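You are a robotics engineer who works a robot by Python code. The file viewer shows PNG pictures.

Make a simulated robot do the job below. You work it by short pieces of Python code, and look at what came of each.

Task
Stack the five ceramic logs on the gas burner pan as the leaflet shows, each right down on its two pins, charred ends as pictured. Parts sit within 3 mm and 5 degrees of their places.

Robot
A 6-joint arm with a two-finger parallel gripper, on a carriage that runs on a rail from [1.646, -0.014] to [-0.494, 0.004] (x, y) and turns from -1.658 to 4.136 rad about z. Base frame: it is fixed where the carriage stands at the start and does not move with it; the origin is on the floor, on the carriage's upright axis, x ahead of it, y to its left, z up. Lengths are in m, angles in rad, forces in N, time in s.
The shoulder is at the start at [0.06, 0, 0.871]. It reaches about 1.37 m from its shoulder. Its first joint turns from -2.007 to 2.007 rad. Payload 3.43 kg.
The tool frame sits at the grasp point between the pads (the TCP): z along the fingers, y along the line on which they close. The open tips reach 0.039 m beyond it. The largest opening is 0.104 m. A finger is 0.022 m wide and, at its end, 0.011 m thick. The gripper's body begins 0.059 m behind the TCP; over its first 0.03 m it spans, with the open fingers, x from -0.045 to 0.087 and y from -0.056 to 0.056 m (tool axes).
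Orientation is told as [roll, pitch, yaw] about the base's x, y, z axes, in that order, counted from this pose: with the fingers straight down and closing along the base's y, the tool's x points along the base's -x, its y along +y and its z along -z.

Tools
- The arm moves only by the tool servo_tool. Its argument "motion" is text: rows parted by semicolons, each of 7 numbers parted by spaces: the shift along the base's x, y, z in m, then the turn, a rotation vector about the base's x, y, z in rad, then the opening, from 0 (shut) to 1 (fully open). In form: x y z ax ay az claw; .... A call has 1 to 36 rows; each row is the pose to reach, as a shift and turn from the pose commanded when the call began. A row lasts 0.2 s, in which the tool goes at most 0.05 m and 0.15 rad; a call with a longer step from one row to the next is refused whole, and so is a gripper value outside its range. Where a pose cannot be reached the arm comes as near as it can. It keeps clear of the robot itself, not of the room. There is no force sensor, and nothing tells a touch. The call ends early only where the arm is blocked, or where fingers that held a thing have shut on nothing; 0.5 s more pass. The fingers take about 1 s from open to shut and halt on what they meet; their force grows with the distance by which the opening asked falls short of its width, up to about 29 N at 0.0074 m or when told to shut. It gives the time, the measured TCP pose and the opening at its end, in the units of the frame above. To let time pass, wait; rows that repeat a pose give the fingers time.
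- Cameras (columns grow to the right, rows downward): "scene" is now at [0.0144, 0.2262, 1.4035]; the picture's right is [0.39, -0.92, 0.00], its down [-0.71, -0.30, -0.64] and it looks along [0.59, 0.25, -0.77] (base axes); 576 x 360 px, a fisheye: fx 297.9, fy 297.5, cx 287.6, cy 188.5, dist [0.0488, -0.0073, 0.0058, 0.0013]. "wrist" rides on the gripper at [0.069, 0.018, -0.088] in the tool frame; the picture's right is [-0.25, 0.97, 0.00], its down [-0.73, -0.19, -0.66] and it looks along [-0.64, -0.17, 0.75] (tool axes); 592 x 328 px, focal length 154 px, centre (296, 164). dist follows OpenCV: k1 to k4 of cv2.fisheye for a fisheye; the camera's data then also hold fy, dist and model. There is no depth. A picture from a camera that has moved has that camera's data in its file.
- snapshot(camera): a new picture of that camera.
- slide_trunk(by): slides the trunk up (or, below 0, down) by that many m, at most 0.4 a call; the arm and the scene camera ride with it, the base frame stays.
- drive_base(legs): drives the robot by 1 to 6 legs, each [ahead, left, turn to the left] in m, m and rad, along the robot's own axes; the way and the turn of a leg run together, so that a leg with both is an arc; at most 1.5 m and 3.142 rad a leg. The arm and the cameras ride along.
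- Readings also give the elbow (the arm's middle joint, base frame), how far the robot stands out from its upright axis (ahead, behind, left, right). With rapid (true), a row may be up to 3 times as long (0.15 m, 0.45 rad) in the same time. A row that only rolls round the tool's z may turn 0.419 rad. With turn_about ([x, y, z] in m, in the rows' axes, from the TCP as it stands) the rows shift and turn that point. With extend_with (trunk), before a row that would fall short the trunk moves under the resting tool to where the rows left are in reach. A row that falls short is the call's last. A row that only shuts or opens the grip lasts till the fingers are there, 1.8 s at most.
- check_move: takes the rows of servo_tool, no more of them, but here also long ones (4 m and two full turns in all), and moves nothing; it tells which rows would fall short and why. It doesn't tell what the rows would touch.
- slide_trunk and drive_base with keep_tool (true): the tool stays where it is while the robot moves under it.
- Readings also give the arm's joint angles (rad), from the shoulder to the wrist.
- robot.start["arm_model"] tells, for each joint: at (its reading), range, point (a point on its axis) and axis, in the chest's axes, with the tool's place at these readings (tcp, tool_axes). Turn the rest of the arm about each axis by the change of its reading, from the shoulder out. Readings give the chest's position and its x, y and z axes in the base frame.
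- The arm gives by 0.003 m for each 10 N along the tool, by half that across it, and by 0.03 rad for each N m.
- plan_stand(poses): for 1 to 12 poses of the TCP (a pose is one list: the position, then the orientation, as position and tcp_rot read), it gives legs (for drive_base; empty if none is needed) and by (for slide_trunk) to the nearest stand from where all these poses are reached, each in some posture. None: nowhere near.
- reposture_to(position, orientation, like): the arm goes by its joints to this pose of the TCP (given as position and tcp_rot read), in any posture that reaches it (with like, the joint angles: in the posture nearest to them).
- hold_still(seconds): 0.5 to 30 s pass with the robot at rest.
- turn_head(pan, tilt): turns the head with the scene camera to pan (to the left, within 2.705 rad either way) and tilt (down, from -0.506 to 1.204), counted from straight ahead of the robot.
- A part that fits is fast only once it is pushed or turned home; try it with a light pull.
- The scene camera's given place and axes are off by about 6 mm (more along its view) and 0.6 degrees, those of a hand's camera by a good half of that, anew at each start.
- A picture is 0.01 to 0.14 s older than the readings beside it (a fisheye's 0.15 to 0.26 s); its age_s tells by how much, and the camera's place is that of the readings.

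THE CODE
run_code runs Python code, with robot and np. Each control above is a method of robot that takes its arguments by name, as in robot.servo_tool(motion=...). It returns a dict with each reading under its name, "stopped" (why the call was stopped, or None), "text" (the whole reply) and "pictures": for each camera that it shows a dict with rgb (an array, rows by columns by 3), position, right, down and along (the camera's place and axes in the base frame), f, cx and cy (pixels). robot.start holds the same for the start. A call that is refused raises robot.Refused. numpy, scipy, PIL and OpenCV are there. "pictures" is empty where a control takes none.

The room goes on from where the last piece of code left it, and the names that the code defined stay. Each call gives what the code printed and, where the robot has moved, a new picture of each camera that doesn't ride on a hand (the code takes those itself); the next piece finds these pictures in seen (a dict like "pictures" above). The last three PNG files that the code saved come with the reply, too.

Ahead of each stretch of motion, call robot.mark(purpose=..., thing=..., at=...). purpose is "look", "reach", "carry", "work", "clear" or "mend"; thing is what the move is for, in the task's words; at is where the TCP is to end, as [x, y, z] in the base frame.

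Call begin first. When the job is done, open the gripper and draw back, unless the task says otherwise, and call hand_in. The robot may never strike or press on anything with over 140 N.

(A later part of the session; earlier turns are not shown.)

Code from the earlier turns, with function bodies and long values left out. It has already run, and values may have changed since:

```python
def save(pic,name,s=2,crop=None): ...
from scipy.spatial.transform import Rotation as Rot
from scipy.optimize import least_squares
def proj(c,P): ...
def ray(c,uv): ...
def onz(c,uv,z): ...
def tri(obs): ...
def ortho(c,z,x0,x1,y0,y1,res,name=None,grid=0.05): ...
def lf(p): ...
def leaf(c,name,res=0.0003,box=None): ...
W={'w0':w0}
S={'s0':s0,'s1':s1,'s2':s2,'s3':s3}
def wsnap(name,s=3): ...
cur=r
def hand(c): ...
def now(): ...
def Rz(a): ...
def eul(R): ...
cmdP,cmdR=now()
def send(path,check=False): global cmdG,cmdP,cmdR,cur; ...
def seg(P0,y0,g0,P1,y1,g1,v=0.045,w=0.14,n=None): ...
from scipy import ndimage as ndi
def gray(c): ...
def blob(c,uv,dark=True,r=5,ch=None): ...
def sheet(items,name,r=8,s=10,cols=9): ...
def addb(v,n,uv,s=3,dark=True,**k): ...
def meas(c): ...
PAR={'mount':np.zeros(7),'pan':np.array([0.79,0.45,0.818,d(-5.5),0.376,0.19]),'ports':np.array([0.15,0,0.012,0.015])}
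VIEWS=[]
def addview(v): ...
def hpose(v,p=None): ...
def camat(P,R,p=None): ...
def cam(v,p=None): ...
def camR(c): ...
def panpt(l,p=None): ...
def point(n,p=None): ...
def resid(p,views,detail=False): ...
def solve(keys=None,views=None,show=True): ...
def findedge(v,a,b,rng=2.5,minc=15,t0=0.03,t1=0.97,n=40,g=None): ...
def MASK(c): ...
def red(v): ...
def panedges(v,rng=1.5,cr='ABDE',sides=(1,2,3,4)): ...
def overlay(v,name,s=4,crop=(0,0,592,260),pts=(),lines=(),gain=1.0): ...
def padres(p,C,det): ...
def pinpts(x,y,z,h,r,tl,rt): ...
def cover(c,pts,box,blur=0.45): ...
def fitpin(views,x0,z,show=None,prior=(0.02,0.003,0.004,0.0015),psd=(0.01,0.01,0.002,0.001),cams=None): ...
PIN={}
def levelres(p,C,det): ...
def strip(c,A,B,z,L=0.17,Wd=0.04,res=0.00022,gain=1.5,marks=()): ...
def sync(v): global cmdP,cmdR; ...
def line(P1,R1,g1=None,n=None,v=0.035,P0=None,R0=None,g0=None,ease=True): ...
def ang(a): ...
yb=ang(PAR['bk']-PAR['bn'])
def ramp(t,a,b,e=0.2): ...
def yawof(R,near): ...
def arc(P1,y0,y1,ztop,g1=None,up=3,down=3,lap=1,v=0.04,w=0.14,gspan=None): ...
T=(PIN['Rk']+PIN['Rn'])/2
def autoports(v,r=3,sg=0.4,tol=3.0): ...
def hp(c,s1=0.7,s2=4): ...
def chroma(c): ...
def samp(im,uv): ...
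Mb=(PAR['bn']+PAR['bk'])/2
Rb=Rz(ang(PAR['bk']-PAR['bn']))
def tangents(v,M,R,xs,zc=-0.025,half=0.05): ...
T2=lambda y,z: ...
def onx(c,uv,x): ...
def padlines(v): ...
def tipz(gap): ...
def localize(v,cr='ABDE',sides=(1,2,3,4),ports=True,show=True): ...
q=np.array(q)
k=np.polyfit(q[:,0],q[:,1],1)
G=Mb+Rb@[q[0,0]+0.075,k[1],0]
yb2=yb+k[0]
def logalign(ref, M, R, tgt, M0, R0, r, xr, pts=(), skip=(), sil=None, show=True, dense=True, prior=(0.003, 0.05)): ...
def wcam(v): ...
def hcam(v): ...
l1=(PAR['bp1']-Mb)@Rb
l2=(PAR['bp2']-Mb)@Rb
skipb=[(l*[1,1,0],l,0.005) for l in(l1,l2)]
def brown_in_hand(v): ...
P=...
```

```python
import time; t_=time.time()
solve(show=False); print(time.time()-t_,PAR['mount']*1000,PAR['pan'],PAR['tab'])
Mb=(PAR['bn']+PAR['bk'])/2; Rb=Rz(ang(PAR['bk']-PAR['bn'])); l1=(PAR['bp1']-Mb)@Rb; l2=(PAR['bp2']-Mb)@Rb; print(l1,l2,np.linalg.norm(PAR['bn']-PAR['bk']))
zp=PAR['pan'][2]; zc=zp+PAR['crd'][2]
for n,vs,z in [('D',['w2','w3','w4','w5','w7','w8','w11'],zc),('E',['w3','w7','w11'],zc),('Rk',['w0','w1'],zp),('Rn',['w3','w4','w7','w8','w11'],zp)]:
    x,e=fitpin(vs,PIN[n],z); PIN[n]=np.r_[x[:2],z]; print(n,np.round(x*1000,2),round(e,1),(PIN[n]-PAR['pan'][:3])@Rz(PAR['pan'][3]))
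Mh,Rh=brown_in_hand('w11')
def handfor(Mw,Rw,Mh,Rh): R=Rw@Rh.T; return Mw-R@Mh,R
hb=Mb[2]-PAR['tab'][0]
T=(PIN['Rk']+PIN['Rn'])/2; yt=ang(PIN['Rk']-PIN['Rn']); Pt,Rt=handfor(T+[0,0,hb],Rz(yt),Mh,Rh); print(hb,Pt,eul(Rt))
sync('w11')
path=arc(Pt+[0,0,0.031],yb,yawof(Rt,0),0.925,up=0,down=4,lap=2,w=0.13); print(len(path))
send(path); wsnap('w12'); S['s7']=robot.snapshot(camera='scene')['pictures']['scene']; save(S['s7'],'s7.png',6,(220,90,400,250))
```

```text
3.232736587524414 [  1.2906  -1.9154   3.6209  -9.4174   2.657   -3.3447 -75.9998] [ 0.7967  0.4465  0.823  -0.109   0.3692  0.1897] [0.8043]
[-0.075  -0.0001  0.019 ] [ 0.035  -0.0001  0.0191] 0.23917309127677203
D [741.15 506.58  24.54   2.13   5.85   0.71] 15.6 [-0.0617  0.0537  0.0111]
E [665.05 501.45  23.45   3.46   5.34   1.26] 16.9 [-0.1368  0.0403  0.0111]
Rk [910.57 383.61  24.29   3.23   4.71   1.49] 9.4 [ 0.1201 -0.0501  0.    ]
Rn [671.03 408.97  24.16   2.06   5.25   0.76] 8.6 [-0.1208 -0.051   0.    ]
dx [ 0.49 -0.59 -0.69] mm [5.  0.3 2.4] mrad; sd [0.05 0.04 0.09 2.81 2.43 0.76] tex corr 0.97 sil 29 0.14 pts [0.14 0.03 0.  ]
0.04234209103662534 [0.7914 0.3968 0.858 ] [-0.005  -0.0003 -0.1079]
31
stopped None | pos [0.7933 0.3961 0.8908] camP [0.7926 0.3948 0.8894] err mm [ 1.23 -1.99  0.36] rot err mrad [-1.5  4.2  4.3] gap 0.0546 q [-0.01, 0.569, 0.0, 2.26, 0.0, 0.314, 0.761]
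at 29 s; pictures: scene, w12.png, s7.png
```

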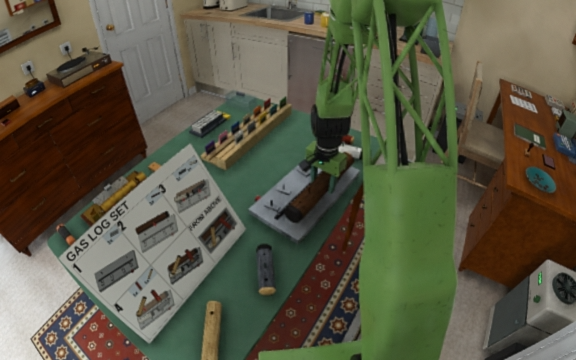

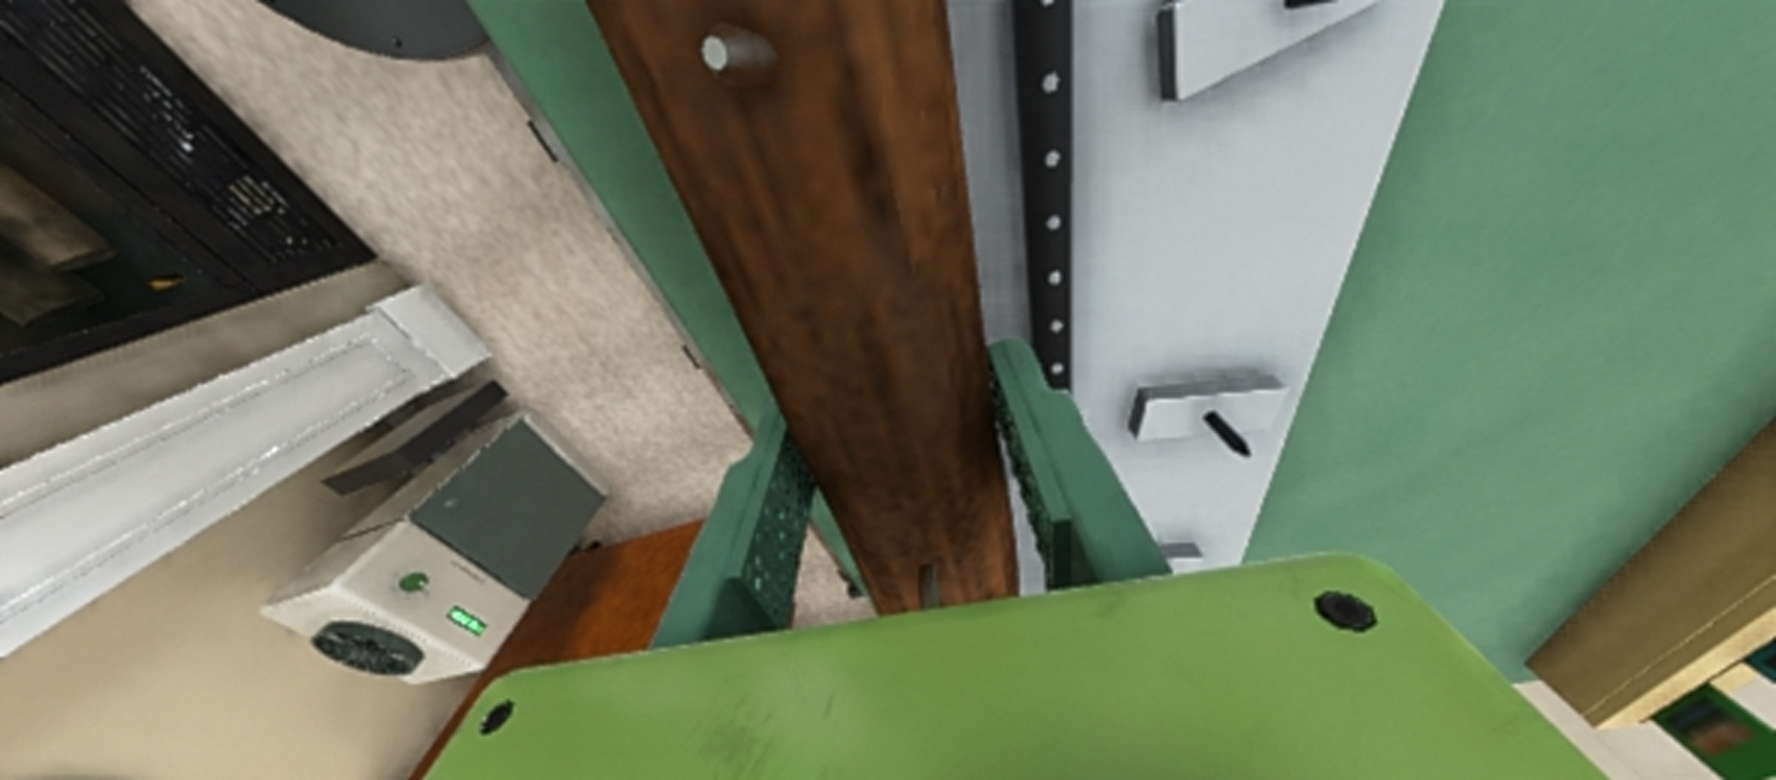

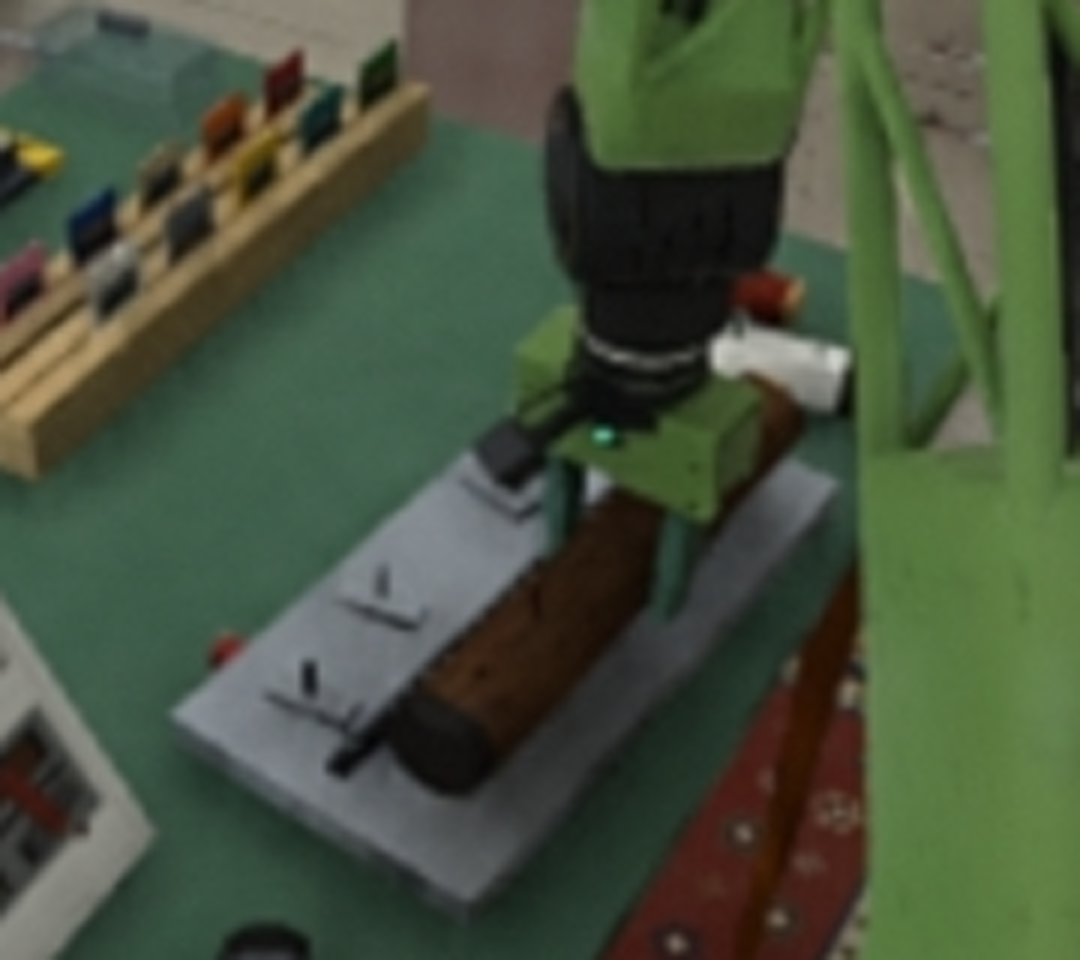

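```python
localize('w12',cr='BD',sides=(2,))
solve(show=False); print(PAR['mount']*1000,PAR['pan'],PAR['v_w12']*1000,PAR['ports'])
print({k[1:]:np.round(e,2).tolist() for k,e in resid(PAR,['w12'],True).items()})
Mb=(PAR['bn']+PAR['bk'])/2; Rb=Rz(ang(PAR['bk']-PAR['bn'])); l1=(PAR['bp1']-Mb)@Rb; l2=(PAR['bp2']-Mb)@Rb
zp=PAR['pan'][2]; zc=zp+PAR['crd'][2]
for n,vs,z in [('Rk',['w0','w1'],zp),('Rn',['w3','w4','w7','w8','w11'],zp),('B',['w1','w2','w12'],zc)]:
    x,e=fitpin(vs,PIN[n],z); PIN[n]=np.r_[x[:2],z]; print(n,np.round(x*1000,2),round(e,1),(PIN[n]-PAR['pan'][:3])@Rz(PAR['pan'][3]))
print(PAR['crB'])
Mh,Rh=brown_in_hand('w12')
def report(v,Mh,Rh,half,h,pins):
    P,R=hpose(v); Mw=P+R@Mh; Rw=R@Rh
    print('hand',P,'log rpy',eul(Rw),'hole-pin mm',[np.round((Mw+Rw@[s*half,0,-h]-p)*1000,2) for s,p in zip((1,-1),pins)])
RP=[(PIN['Rk']+panpt([0.12,-0.0505,0]))/2,(PIN['Rn']+panpt([-0.12,-0.0505,0]))/2]
report('w12',Mh,Rh,0.12,hb,RP)
```

```text
rms 0.7357984768789376
v_w12 [-1.3   1.56 -0.27  1.75  0.54  1.15] +- [0.17 0.15 0.29 1.51 1.36 1.1 ]
{('C2', 'C3'): [-0.09, 0.04, 17.0], ('KB2', 'KB3'): [-0.16, 0.2, 11.0], ('KD0', 'KD1'): [-0.11, 0.08, 10.0], ('KD3', 'KD0'): [-0.01, 0.12, 5.0]}
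[   1.0854   -1.8257    4.0812   -9.5446    2.9747   -3.3645 -114.802 ] [ 0.7969  0.4462  0.8234 -0.1091  0.3692  0.1896] [-0.8637  1.207  -0.2156  1.3324  0.4377  0.9999] [0.1499 0.0019 0.0122 0.015 ]
{('p11',): [-0.41, -0.03], ('p12',): [-0.43, -0.22], ('p13',): [-0.47, -0.39], ('p14',): [-0.47, -0.25], ('C2', 'C3'): [-0.07, 0.04, 17.0], ('KB2', 'KB3'): [-0.13, 0.2, 11.0], ('KD0', 'KD1'): [-0.08, 0.08, 10.0], ('KD3', 'KD0'): [-0.01, 0.12, 5.0], (): [0.03, -0.25, 0.35, 0.19, -0.01, -0.66, -0.2, 0.06, -0.21, 0.42, -0.09, 0.14, -0.47, 0.41, 0.36, 0.12]}
Rk [910.74 383.43  24.23   3.22   4.52   1.52] 9.4 [ 0.12 -0.05  0.  ]
Rn [671.25 408.75  24.19   2.06   5.28   0.75] 8.7 [-0.1208 -0.0509  0.    ]
B [851.01 496.64  24.04   2.01   4.89   0.83] 7.5 [0.0483 0.056  0.0111]
[ 0.8507  0.4964 -0.2477]
dx [ 0.3  -0.52 -0.43] mm [ 7.4 -2.8  3. ] mrad; sd [0.06 0.04 0.1  3.36 2.53 0.78] tex corr 0.94 sil 29 0.13 pts [-0.59  0.11  0.  ]
hand [0.7921 0.3967 0.8899] log rpy [ 0.007   0.0015 -0.0997] hole-pin mm [array([ 0.03,  1.38, 31.54]), array([ 0.25, -0.46, 31.89])]
at 29 s; pictures: none, as the robot has not moved
```

```python
Mh,Rh=brown_in_hand('w11')
T=(RP[0]+RP[1])/2; yt=ang(RP[0]-RP[1]); Pt,Rt=handfor(T+[0,0,hb],Rz(yt),Mh,Rh)
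report('w12',Mh,Rh,0.12,hb,RP)
sync('w12')
send(line(Pt+[0,0,0.0258],Rt,n=2)); wsnap('w13',0); localize('w13',cr='BD',sides=(2,)); report('w13',Mh,Rh,0.12,hb,RP)
```

```text
dx [ 0.28 -0.48 -0.36] mm [5.2 0.3 2.4] mrad; sd [0.05 0.04 0.09 2.8  2.42 0.76] tex corr 0.97 sil 29 0.13 pts [0.14 0.03 0.  ]
hand [0.7921 0.3967 0.8899] log rpy [ 0.0048  0.0045 -0.1003] hole-pin mm [array([-0.13,  1.27, 31.25]), array([ 0.11, -0.42, 32.33])]
stopped None | pos [0.7918 0.3962 0.8847] camP [0.7923 0.3959 0.8841] err mm [ 0.32 -0.54  0.22] rot err mrad [ 1.4 -0.2 -4.8] gap 0.0546 q [-0.01, 0.578, 0.0, 2.265, -0.007, 0.302, 0.777]
rms 0.729787133889316
v_w13 [-0.26  0.44  0.27  1.8  -0.21  0.34] +- [0.15 0.14 0.28 1.51 1.31 0.99]
{('C2', 'C3'): [-0.07, 0.06, 17.0], ('KB2', 'KB3'): [-0.26, 0.16, 12.0], ('KD0', 'KD1'): [-0.06, 0.09, 9.0], ('KD3', 'KD0'): [-0.02, 0.12, 5.0], ('KB0', 'KB1'): [-0.45, 0.05, 2.0]}
hand [0.7918 0.3965 0.8847] log rpy [ 0.0031  0.     -0.1109] hole-pin mm [array([-0.42, -0.23, 26.59]), array([ 0.09,  0.59, 26.59])]
at 30 s; pictures: scene
```

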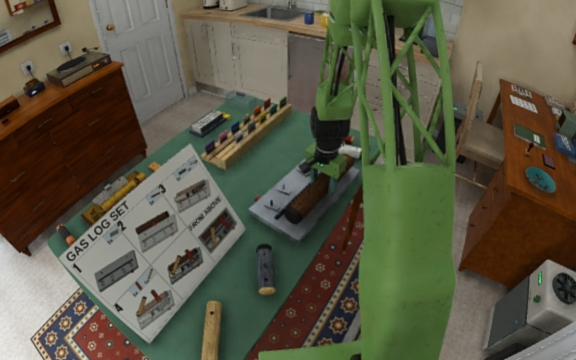

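```python
sync('w13'); Rk_=cmdR.copy()
send(line(Pt+[0,0,0.015],Rk_,n=4,ease=False)); wsnap('w14',0); localize('w14',cr='BD',sides=(2,),show=False)
M2,R2=brown_in_hand('w14'); report('w14',M2,R2,0.12,hb,RP)
if abs(hpose('w14')[0][2]-cmdP[2])<0.0015 and np.linalg.norm(M2-Mh)<0.001:
    send(line(Pt+[0,0,-0.0008],Rk_,n=4)); wsnap('w15'); localize('w15',cr='BD',sides=(2,))
    M2,R2=brown_in_hand('w15'); report('w15',M2,R2,0.12,hb,RP)
```

```text
stopped None | pos [0.7914 0.3951 0.8734] camP [0.7914 0.3949 0.8732] err mm [-0.6  -1.46  0.17] rot err mrad [-0.1 -4.3  2.3] gap 0.0546 q [-0.01, 0.595, 0.0, 2.272, -0.014, 0.274, 0.782]
dx [ 0.27 -0.49 -0.4 ] mm [ 7.  -2.9  3.1] mrad; sd [0.06 0.04 0.1  3.42 2.52 0.78] tex corr 0.94 sil 29 0.11 pts [-1.02  0.13  0.  ]
hand [0.7916 0.396  0.8727] log rpy [ 0.0065 -0.0063 -0.1072] hole-pin mm [array([-0.28, -0.21, 15.33]), array([ 0.13, -0.25, 13.83])]
stopped None | pos [0.7907 0.3955 0.8648] camP [0.7921 0.3952 0.8639] err mm [ 0.14 -1.18  6.61] rot err mrad [-6.3 -2.4  2.7] gap 0.0546 q [-0.012, 0.609, 0.0, 2.271, -0.028, 0.265, 0.796]
rms 0.7250079849999177
v_w15 [0.33 0.96 0.47 3.72 0.04 1.1 ] +- [0.13 0.12 0.3  1.82 1.27 1.06]
{('C2', 'C3'): [-0.11, 0.07, 16.0], ('KB2', 'KB3'): [-0.15, 0.17, 10.0], ('KD0', 'KD1'): [-0.09, 0.13, 8.0], ('KD3', 'KD0'): [-0.02, 0.06, 5.0]}
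dx [ 0.25 -0.48 -0.37] mm [ 7.2 -4.   3.1] mrad; sd [0.06 0.04 0.1  3.34 2.54 0.78] tex corr 0.94 sil 29 0.11 pts [-0.58  0.13  0.  ]
hand [0.7917 0.3963 0.8648] log rpy [ 0.0021 -0.0065 -0.1072] hole-pin mm [array([-0.21,  0.01,  7.5 ]), array([ 0.21, -0.05,  5.94])]
at 32 s; pictures: scene, w15.png
```

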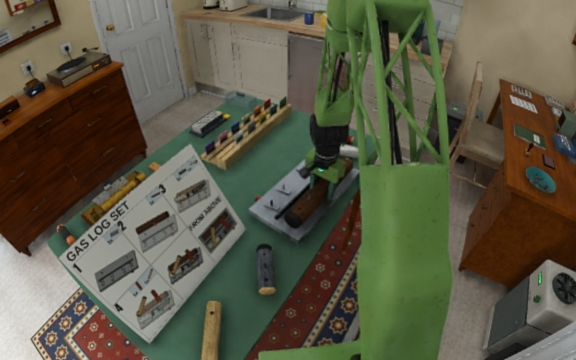

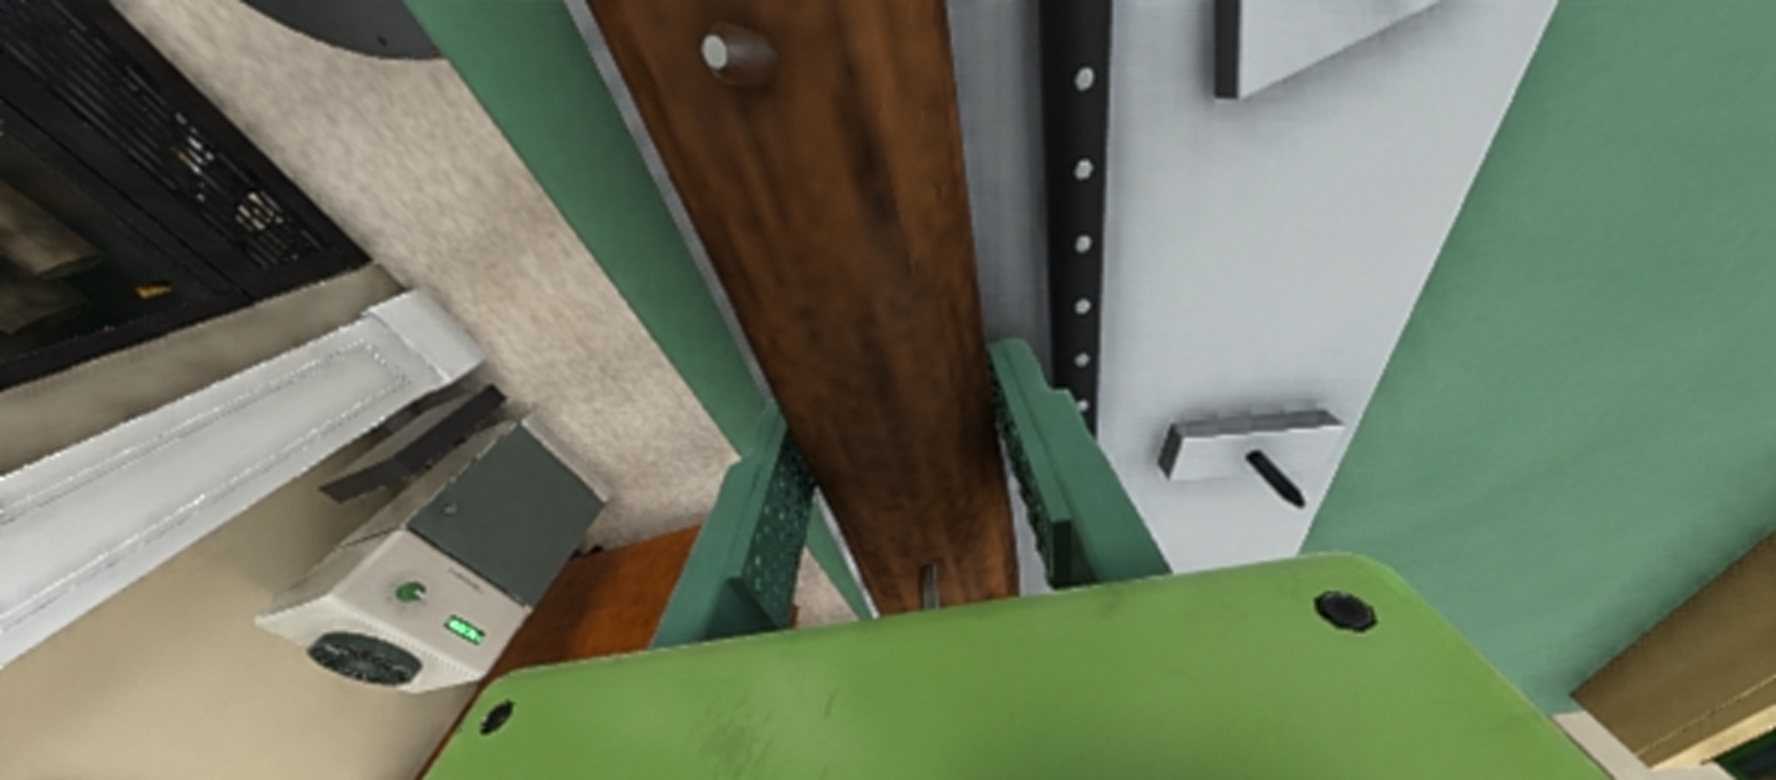

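```python
print(cur['text'])
for dz in(0,-0.005,-0.02,-0.05): print(dz,robot.check_move(motion='0 0 %f 0 0 0 0'%dz)['text'])
print(now()[0],hand(W['w15'])[0],cmdP)
cc=camat(np.zeros(3),np.eye(3))
for uv in[(990,347),(1028,347),(1052,388),(1070,392),(1168,570)]: print(onx(cc,np.array(uv)/3,-0.0103)*1000)
P,R=hpose('w15')
for uv in[(1041,5),(1112,5),(1049,330),(1100,330)]: print((onz(cam('w15'),np.array(uv)/3,zp+0.006)-P)@R*1000)
save(np.clip(W['w15']['rgb']*1.5,0,255).astype(np.uint8),'a.png',8,(290,80,420,200))
save(np.hstack([S['s7']['rgb'][140:245,265:375],seen['scene']['rgb'][140:245,265:375]]),'b.png',8)
```

```text
time_s: 32.3
position: [0.7907, 0.3955, 0.8648]
tcp_rot: [-0.01, -0.002, -0.113]
finger_gap: 0.0546
joint angles: [-0.012, 0.609, 0.0, 2.271, -0.028, 0.265, 0.796]
elbow: [0.6609, 0.2955, 1.5093]
joints allow a turn about the tool's z of: [2.269, -3.84]
trunk travel left (down, up): [-0.587, 0.403]
robot x, y, heading: [0.2673, -0.0035, 0.646]
stands out: [1.355, 0.873, 0.714, 1.082]
chest position: [0.2721, -0.0034, 0.9727]
chest axes: [[0.799, 0.6014, 0.0006], [-0.6014, 0.799, 0.0001], [-0.0005, -0.0005, 1.0]]
head pan, tilt: [-0.099, 0.798]
0 every row is in reach
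-0.005 every row is in reach
-0.02 every row is in reach
-0.05 every row is in reach
[0.7921 0.3952 0.8639] [0.7921 0.3952 0.8639] [0.792  0.3964 0.8573]
[-10.3     28.3476 -29.5218]
[-10.3     37.4067 -24.2846]
[-10.3     37.9192  -2.0175]
[-10.3     40.9346   1.1839]
[-10.3     40.252   50.6084]
[-72.9471  46.0985 -35.0213]
[-69.4909  59.0442 -34.965 ]
[ -8.4074  45.3605 -35.1829]
[ -4.8642  59.0246 -35.1232]
at 32 s; pictures: scene, a.png, b.png
```

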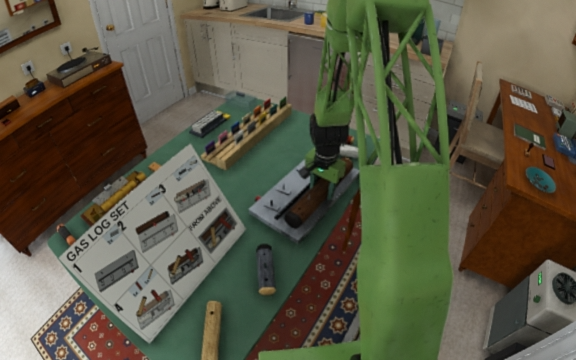

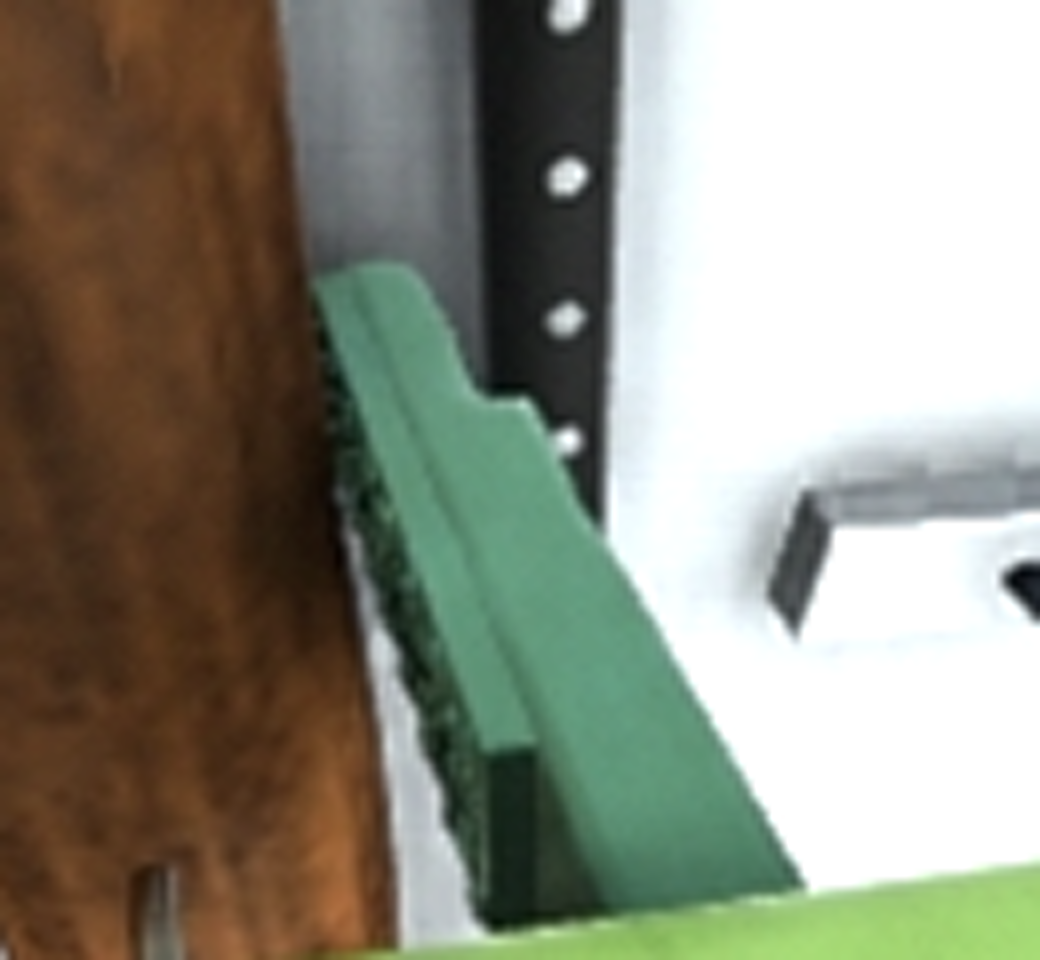

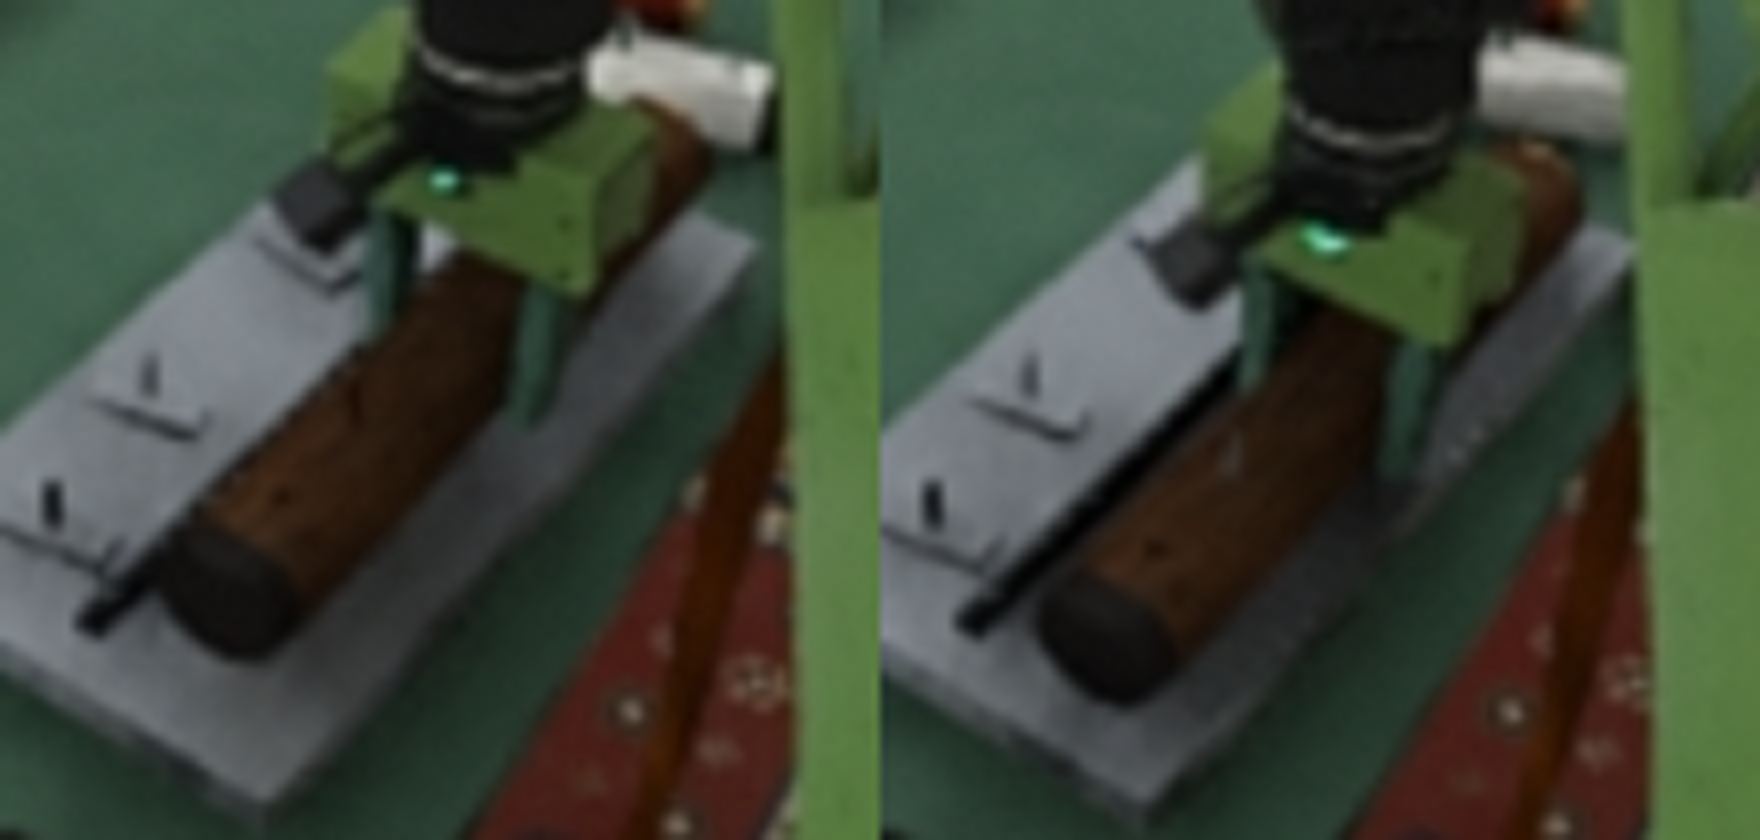

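```python
robot.mark(purpose='work',thing='brown rear log',at=Pt.round(4).tolist())
send(line(cmdP+[0,0,-0.004],cmdR,n=3,ease=False)); wsnap('w16',0); localize('w16',cr='BD',sides=(2,),show=False)
M2,R2=brown_in_hand('w16'); report('w16',M2,R2,0.12,hb,RP)
```

```text
stopped None | pos [0.7906 0.3955 0.8648] camP [0.792  0.3952 0.8638] err mm [ 0.08 -1.25 10.5 ] rot err mrad [-5.8 -4.1  2.5] gap 0.0546 q [-0.014, 0.609, 0.0, 2.272, -0.03, 0.264, 0.799]
dx [ 0.29 -0.46 -0.28] mm [ 7.9 -2.1  3.3] mrad; sd [0.05 0.03 0.09 2.95 2.48 0.77] tex corr 0.94 sil 29 0.11 pts [-0.23  0.1   0.  ]
hand [0.7917 0.3962 0.8648] log rpy [ 0.0036 -0.006  -0.1072] hole-pin mm [array([-0.25, -0.03,  7.53]), array([ 0.16, -0.08,  6.09])]
at 33 s; pictures: scene
```

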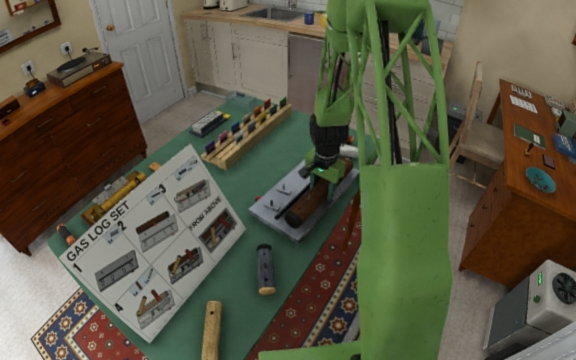

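```python
print(cur['chest position'],cur['chest axes'])
print('leaflet foot corner',tri([(cam('w2'),np.array((1375,332))/3),(cam('w3'),np.array((1089,553))/3),(cam('w4'),np.array((885,604))/3)]))
print('rack foot corner',tri([(cam('w1'),np.array((1345,123))/3),(cam('w3'),np.array((897,500))/3),(cam('w7'),np.array((757,469))/3)]))
for z in(0.79,0.795,0.80,0.805):
    print(z,onz(cam('w0'),(410+368/8,0),z),onz(cam('w1'),(611/3,60/3),z),onz(cam('w12'),(472/3,8/3),z),onz(cam('w15'),(409/3,8/3),z))
save(np.clip(W['w3']['rgb']*2.0,0,255).astype(np.uint8),'a.png',10,(480,55,592,165))
```

```text
[0.2725, -0.0035, 0.9713] [[0.799, 0.6014, 0.0008], [-0.6014, 0.799, 0.0001], [-0.0006, -0.0005, 1.0]]
leaflet foot corner (array([0.5684, 0.7223, 0.8024]), [array([-0. ,  0.2]), array([0.2, 0.3]), array([ 0.1, -0.4])])
rack foot corner (array([0.746 , 0.7503, 0.8016]), [array([-0. , -0.2]), array([-0.1,  0.4]), array([ 0.2, -0.4])])
0.79 [0.775  0.3177 0.79  ] [0.8927 0.3099 0.79  ] [0.665  0.3112 0.79  ] [0.6668 0.3108 0.79  ]
0.795 [0.7746 0.3142 0.795 ] [0.892  0.3121 0.795 ] [0.6666 0.3141 0.795 ] [0.6686 0.3141 0.795 ]
0.8 [0.7742 0.3107 0.8   ] [0.8913 0.3143 0.8   ] [0.6681 0.3169 0.8   ] [0.6703 0.3174 0.8   ]
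0.805 [0.7738 0.3072 0.805 ] [0.8906 0.3164 0.805 ] [0.6697 0.3197 0.805 ] [0.6721 0.3207 0.805 ]
at 33 s; pictures: a.png
```

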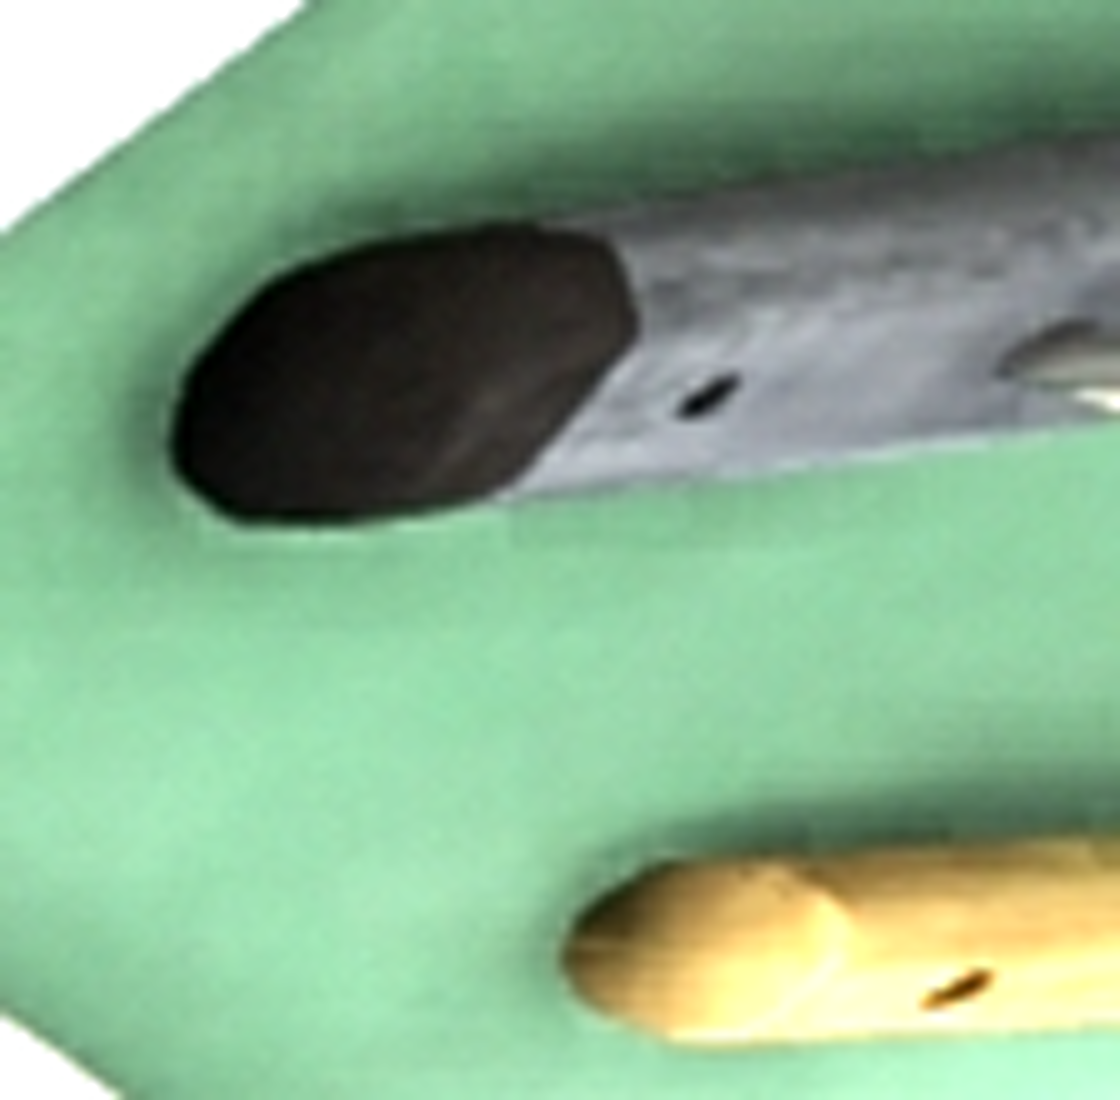

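```python
gn=onz(cam('w3'),(480+70.8,55+39.7),PAR['wn'][2]); print(gn,PAR['wn'])
# scene-camera offset from known points
for v,uv in [('s3',(1413,860)),('s3',(1351,908)),('s3',(1186,811)),('s3',(1056,869))]: print(onz(S[v],np.array(uv)/3,0.836 if uv[0]>1300 else 0.83))
ga=ang(onz(S['s3'],np.array((1413,860))/3,0.836)-onz(S['s3'],np.array((1351,908))/3,0.836)); print(np.degrees(ga))
def ring(M,R,x,r,zmin,n=40):
    a=np.linspace(0,2*np.pi,n); P=M+np.c_[x+0*a,r*np.sin(a),r*np.cos(a)-r]@R.T; P[:,2]=np.maximum(P[:,2],zmin); return list(zip(P[:-1],P[1:]))
overlay('w3','a.png',14,(485,65,592,120),lines=ring(gn,Rz(ga),0.03,0.022,0.7975)+ring(gn,Rz(ga),0.03,0.022,0.8043)+ring(gn,Rz(ga),0.016,0.022,0.7975),gain=2)
```

```text
[0.5114 0.4234 0.8362] [1.0634 0.3826 0.8362]
[0.5001 0.4208 0.836 ]
[0.4414 0.3739 0.836 ]
[0.2968 0.4357 0.83  ]
[0.1988 0.371  0.83  ]
38.655366198837406
at 33 s; pictures: a.png
```

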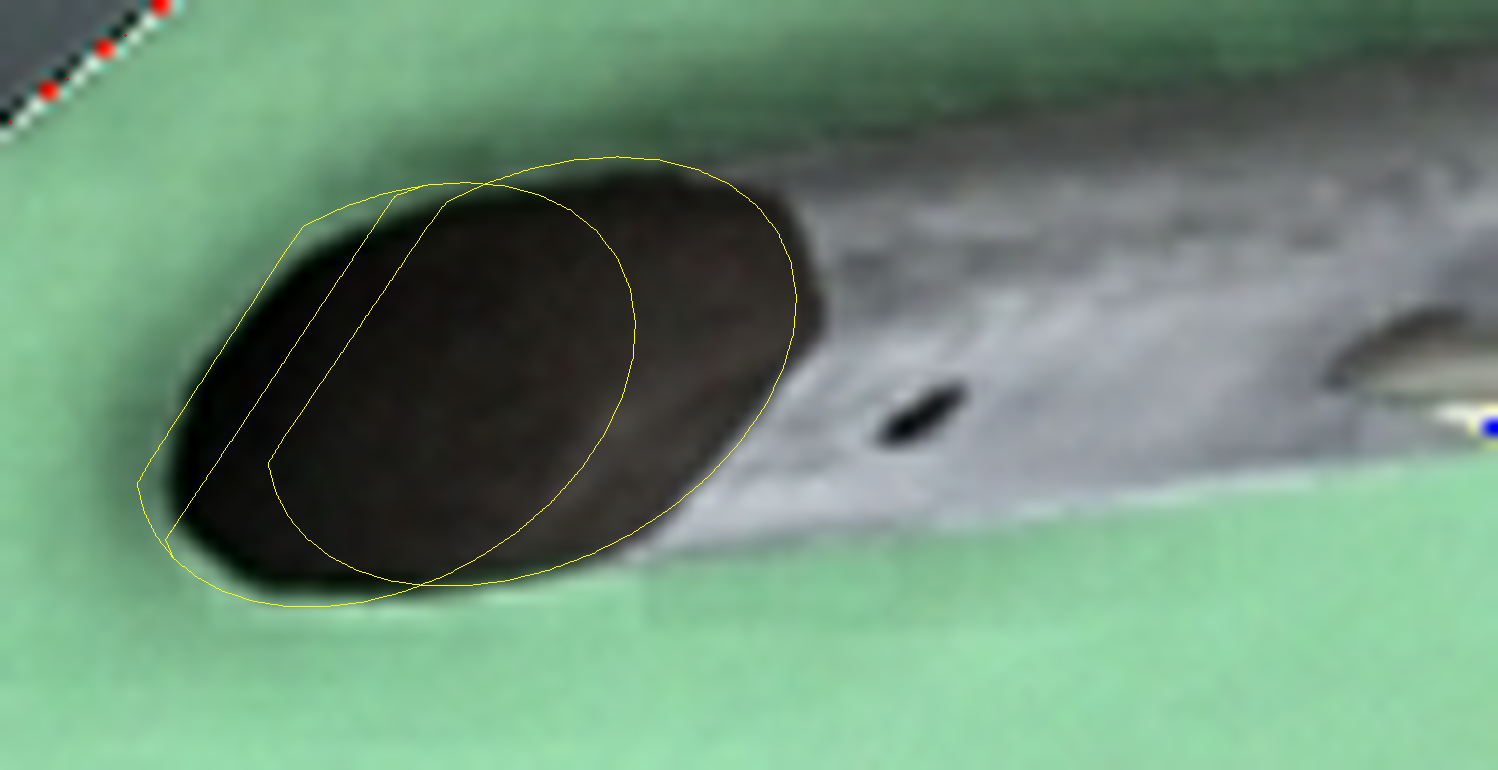

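```python
TAB=0.7975; hb=Mb[2]-TAB
robot.mark(purpose='clear',thing='brown rear log',at=[0.792,0.396,0.94])
P=cmdP+[0,0,0.011]
send([(P,cmdR,0.0),(P,cmdR,0.62)]+line(P+[0,0,0.078],cmdR,0.62,P0=P,g0=0.62,n=3,ease=False))
wsnap('w17'); localize('w17',cr='ABD',sides=(1,2,4))
for uv in [T+Rz(yt)@l+[0,0,hb] for l in(l1,l2)]:
    b=blob(W['w17'],proj(cam('w17'),uv)[0],False,r=5); print(uv,onz(cam('w17'),b,uv[2]))
Mw_=(PAR['wn']+PAR['wk'])/2; yw=ang(PAR['wk']-PAR['wn'])
robot.mark(purpose='reach',thing='white front log',at=[round(Mw_[0],4),round(Mw_[1],4),0.832])
sync('w17')
send(arc([Mw_[0],Mw_[1],0.905],yt,yw,0.945,g1=0.58,up=0,down=3,lap=2)); wsnap('w18')
```

```text
stopped None | pos [0.792  0.3972 0.9425] camP [0.7922 0.3976 0.9408] err mm [ 0.2   1.24 -1.45] rot err mrad [-4.6 -3.7  0.7] gap 0.064 q [-0.014, 0.492, 0.0, 2.231, -0.019, 0.419, 0.789]
rms 0.5174010309606885
v_w17 [-0.14  0.46  0.4   0.47 -0.09  0.18] +- [0.17 0.18 0.19 1.21 1.06 0.89]
{('C1', 'C2'): [-0.01, 0.07, 6.0], ('C2', 'C3'): [-0.08, 0.06, 17.0], ('C4', 'C1'): [-0.07, 0.14, 32.0], ('KB2', 'KB3'): [-0.16, 0.17, 10.0], ('KD0', 'KD1'): [-0.1, 0.09, 12.0], ('KD3', 'KD0'): [0.0, 0.13, 5.0]}
[0.7166 0.404  0.892 ] [0.7161 0.4042 0.892 ]
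[0.8259 0.3922 0.8921] [0.8255 0.3921 0.8921]
stopped None | pos [1.0543 0.4256 0.9053] camP [1.0531 0.4275 0.9049] err mm [-1.21  0.79 -0.09] rot err mrad [-0.8  7.8 -0.3] gap 0.061 q [0.155, 0.75, 0.0, 1.7, 0.003, 0.696, -1.285]
at 39 s; pictures: scene, w17.png, w18.png
```

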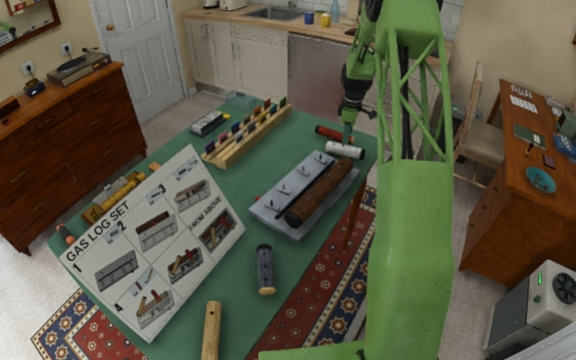

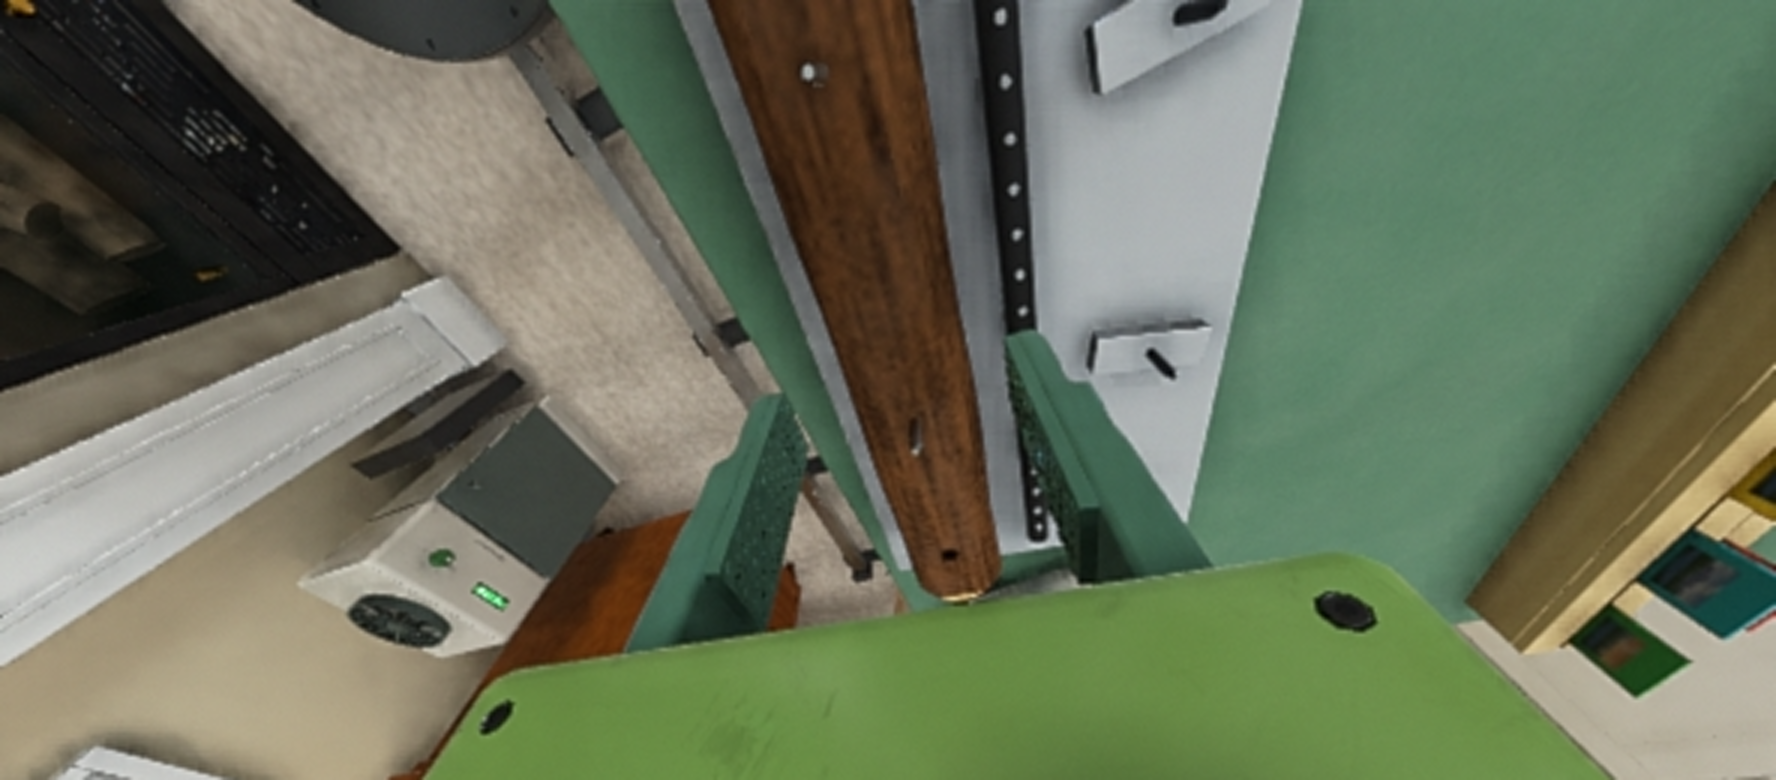

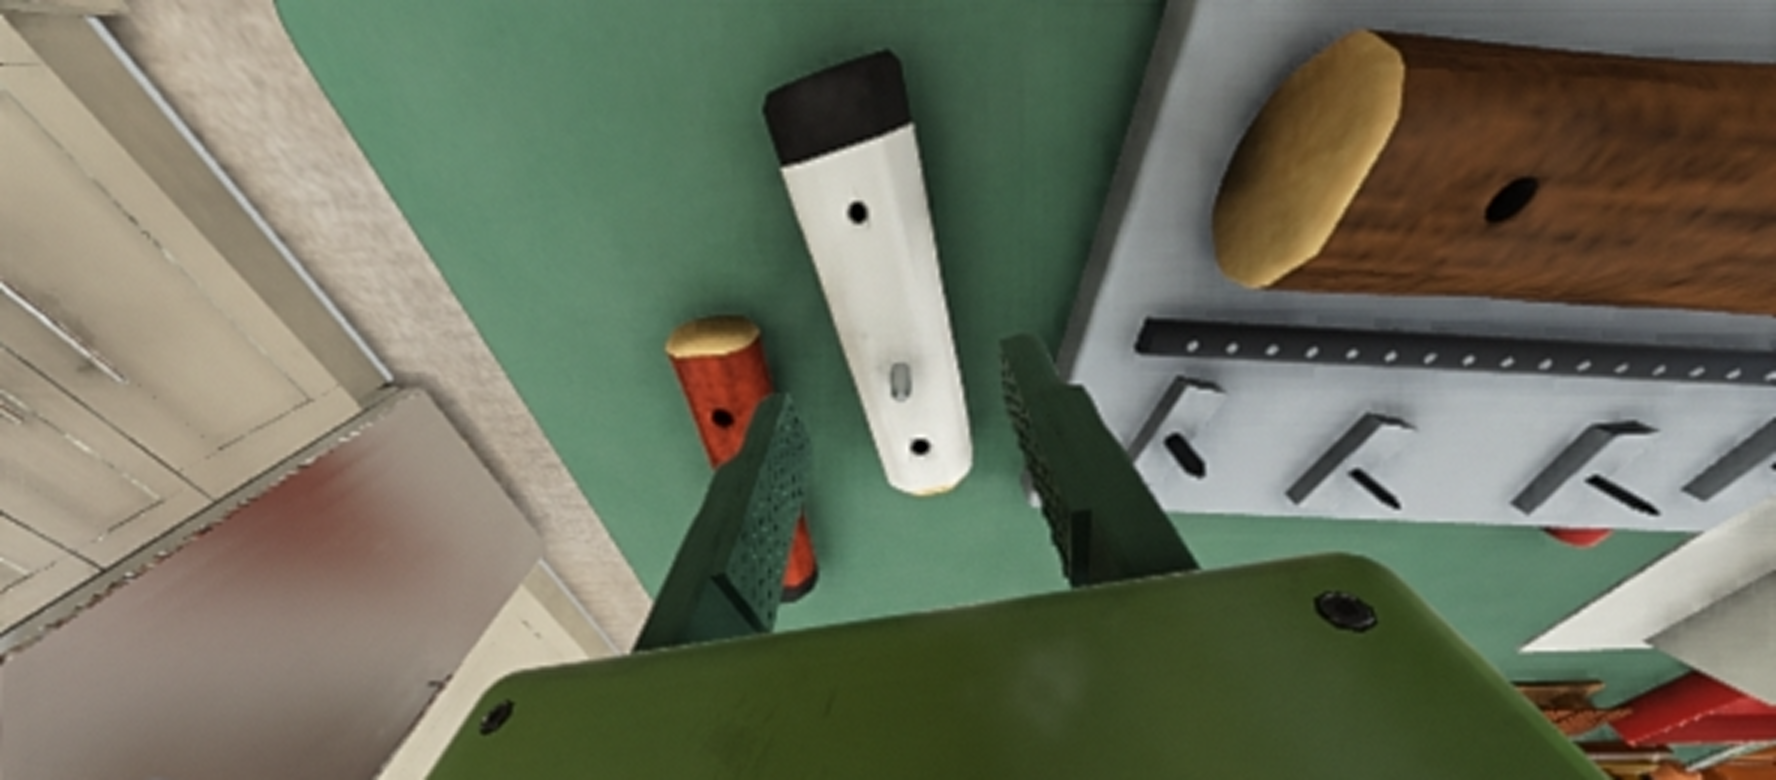

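```python
addview('w18')
for n,uv,r_ in [('wn',(857,212),7),('wk',(920,446),6),('rk',(722,418),6),('Bk',(1511,200),14)]: addb('w18',n,uv,r=r_)
addb('w17','Bk',(950,555),r=6); PAR['Bk']=RP[0]+[0,0,hb]
solve(['v_w18'],['w18'],show=False)
localize('w18',cr='',sides=(1,2)); solve(show=False)
for k in('mount','pan','wn','wk','rk','rn','Bk','crA','crB','crd','v_w18'): print(k,PAR[k]*1000)
print({k[1:]:np.round(e,2).tolist() for k,e in resid(PAR,['w18'],True).items()})
zp=PAR['pan'][2]; zc=zp+PAR['crd'][2]
for n,vs,z in [('A',['w1','w2','w18'],zc),('B',['w1','w2','w12','w15','w17','w18'],zc)]:
    x,e=fitpin(vs,PIN[n],z); PIN[n]=np.r_[x[:2],z]; print(n,np.round(x*1000,2),round(e,1))
print(np.linalg.norm(PAR['wn']-PAR['wk']),np.linalg.norm(PIN['A']-PIN['B']))
print('white pin',tri([(cam('w18'),np.array((901,394))/3),(cam('w2'),np.array((458,151))/3),(cam('w1'),np.array((742,391))/3),(cam('w0'),(410+615/8,1108/8))]))
overlay('w18','a.png',8,(380,0,520,110),lines=ring(PAR['Bk'],Rz(yt),0.041,0.0275,zp),gain=1.5)
```

```text
rms 0.794518147265597
v_w18 [ 0.09 -0.79  0.08 -0.31  2.51 -0.67] +- [0.12 0.16 0.24 1.25 0.95 0.6 ]
{('C1', 'C2'): [0.14, 0.1, 18.0], ('C2', 'C3'): [-0.09, 0.15, 22.0]}
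mount [   1.0494   -1.7674    4.2577   -9.7978    3.1449   -3.0165 -267.5832]
pan [ 796.7853  445.8984  823.1562 -108.5252  369.6202  189.7287]
wn [1063.4688  382.5924  836.0358]
wk [1045.4164  470.7987  836.0202]
rk [1128.2608  455.0623  830.6002]
rn [1128.7456  555.679   830.5072]
Bk [909.7384 382.6214 872.3625]
crA [ 937.999   474.1151 -246.9265]
crB [ 850.6765  496.1924 -246.5578]
crd [47.6665 17.7153 11.2112]
v_w18 [ 0.2053 -1.0741  0.2864  0.4569  1.1651 -0.573 ]
{('wn',): [-0.03, -0.01], ('wk',): [0.08, 0.05], ('rk',): [-0.05, -0.08], ('Bk',): [0.0, -0.01], ('p0',): [-0.13, -0.06], ('p1',): [0.06, -0.06], ('p2',): [0.04, -0.0], ('p3',): [-0.0, -0.07], ('p4',): [-0.22, 0.08], ('p5',): [-0.01, -0.17], ('p6',): [-0.02, -0.09], ('p7',): [-0.01, -0.06], ('p8',): [-0.04, -0.12], ('p9',): [0.04, -0.24], ('p10',): [-0.02, -0.02], ('p11',): [0.05, -0.18], ('p12',): [0.03, -0.13], ('p13',): [-0.0, -0.05], ('C1', 'C2'): [0.0, 0.1, 18.0], ('C2', 'C3'): [-0.07, 0.14, 22.0], (): [0.01, -0.26, 0.32, 0.18, -0.1, -0.7, -0.29, 0.02, -0.26, 0.46, -0.15, 0.18, -0.55, 0.45, 0.28, 0.15]}
A [938.17 474.14  24.09   3.4    5.36   1.42] 11.2
B [850.88 496.29  24.22   2.04   4.84   0.78] 8.6
0.0900346687629518 0.09005619801271178
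white pin (array([1.052 , 0.435 , 0.8547]), [array([0.8, 0.4]), array([0.9, 0.4]), array([-0.4,  0.5]), array([-0.5, -0.1])])
at 39 s; pictures: a.png
```

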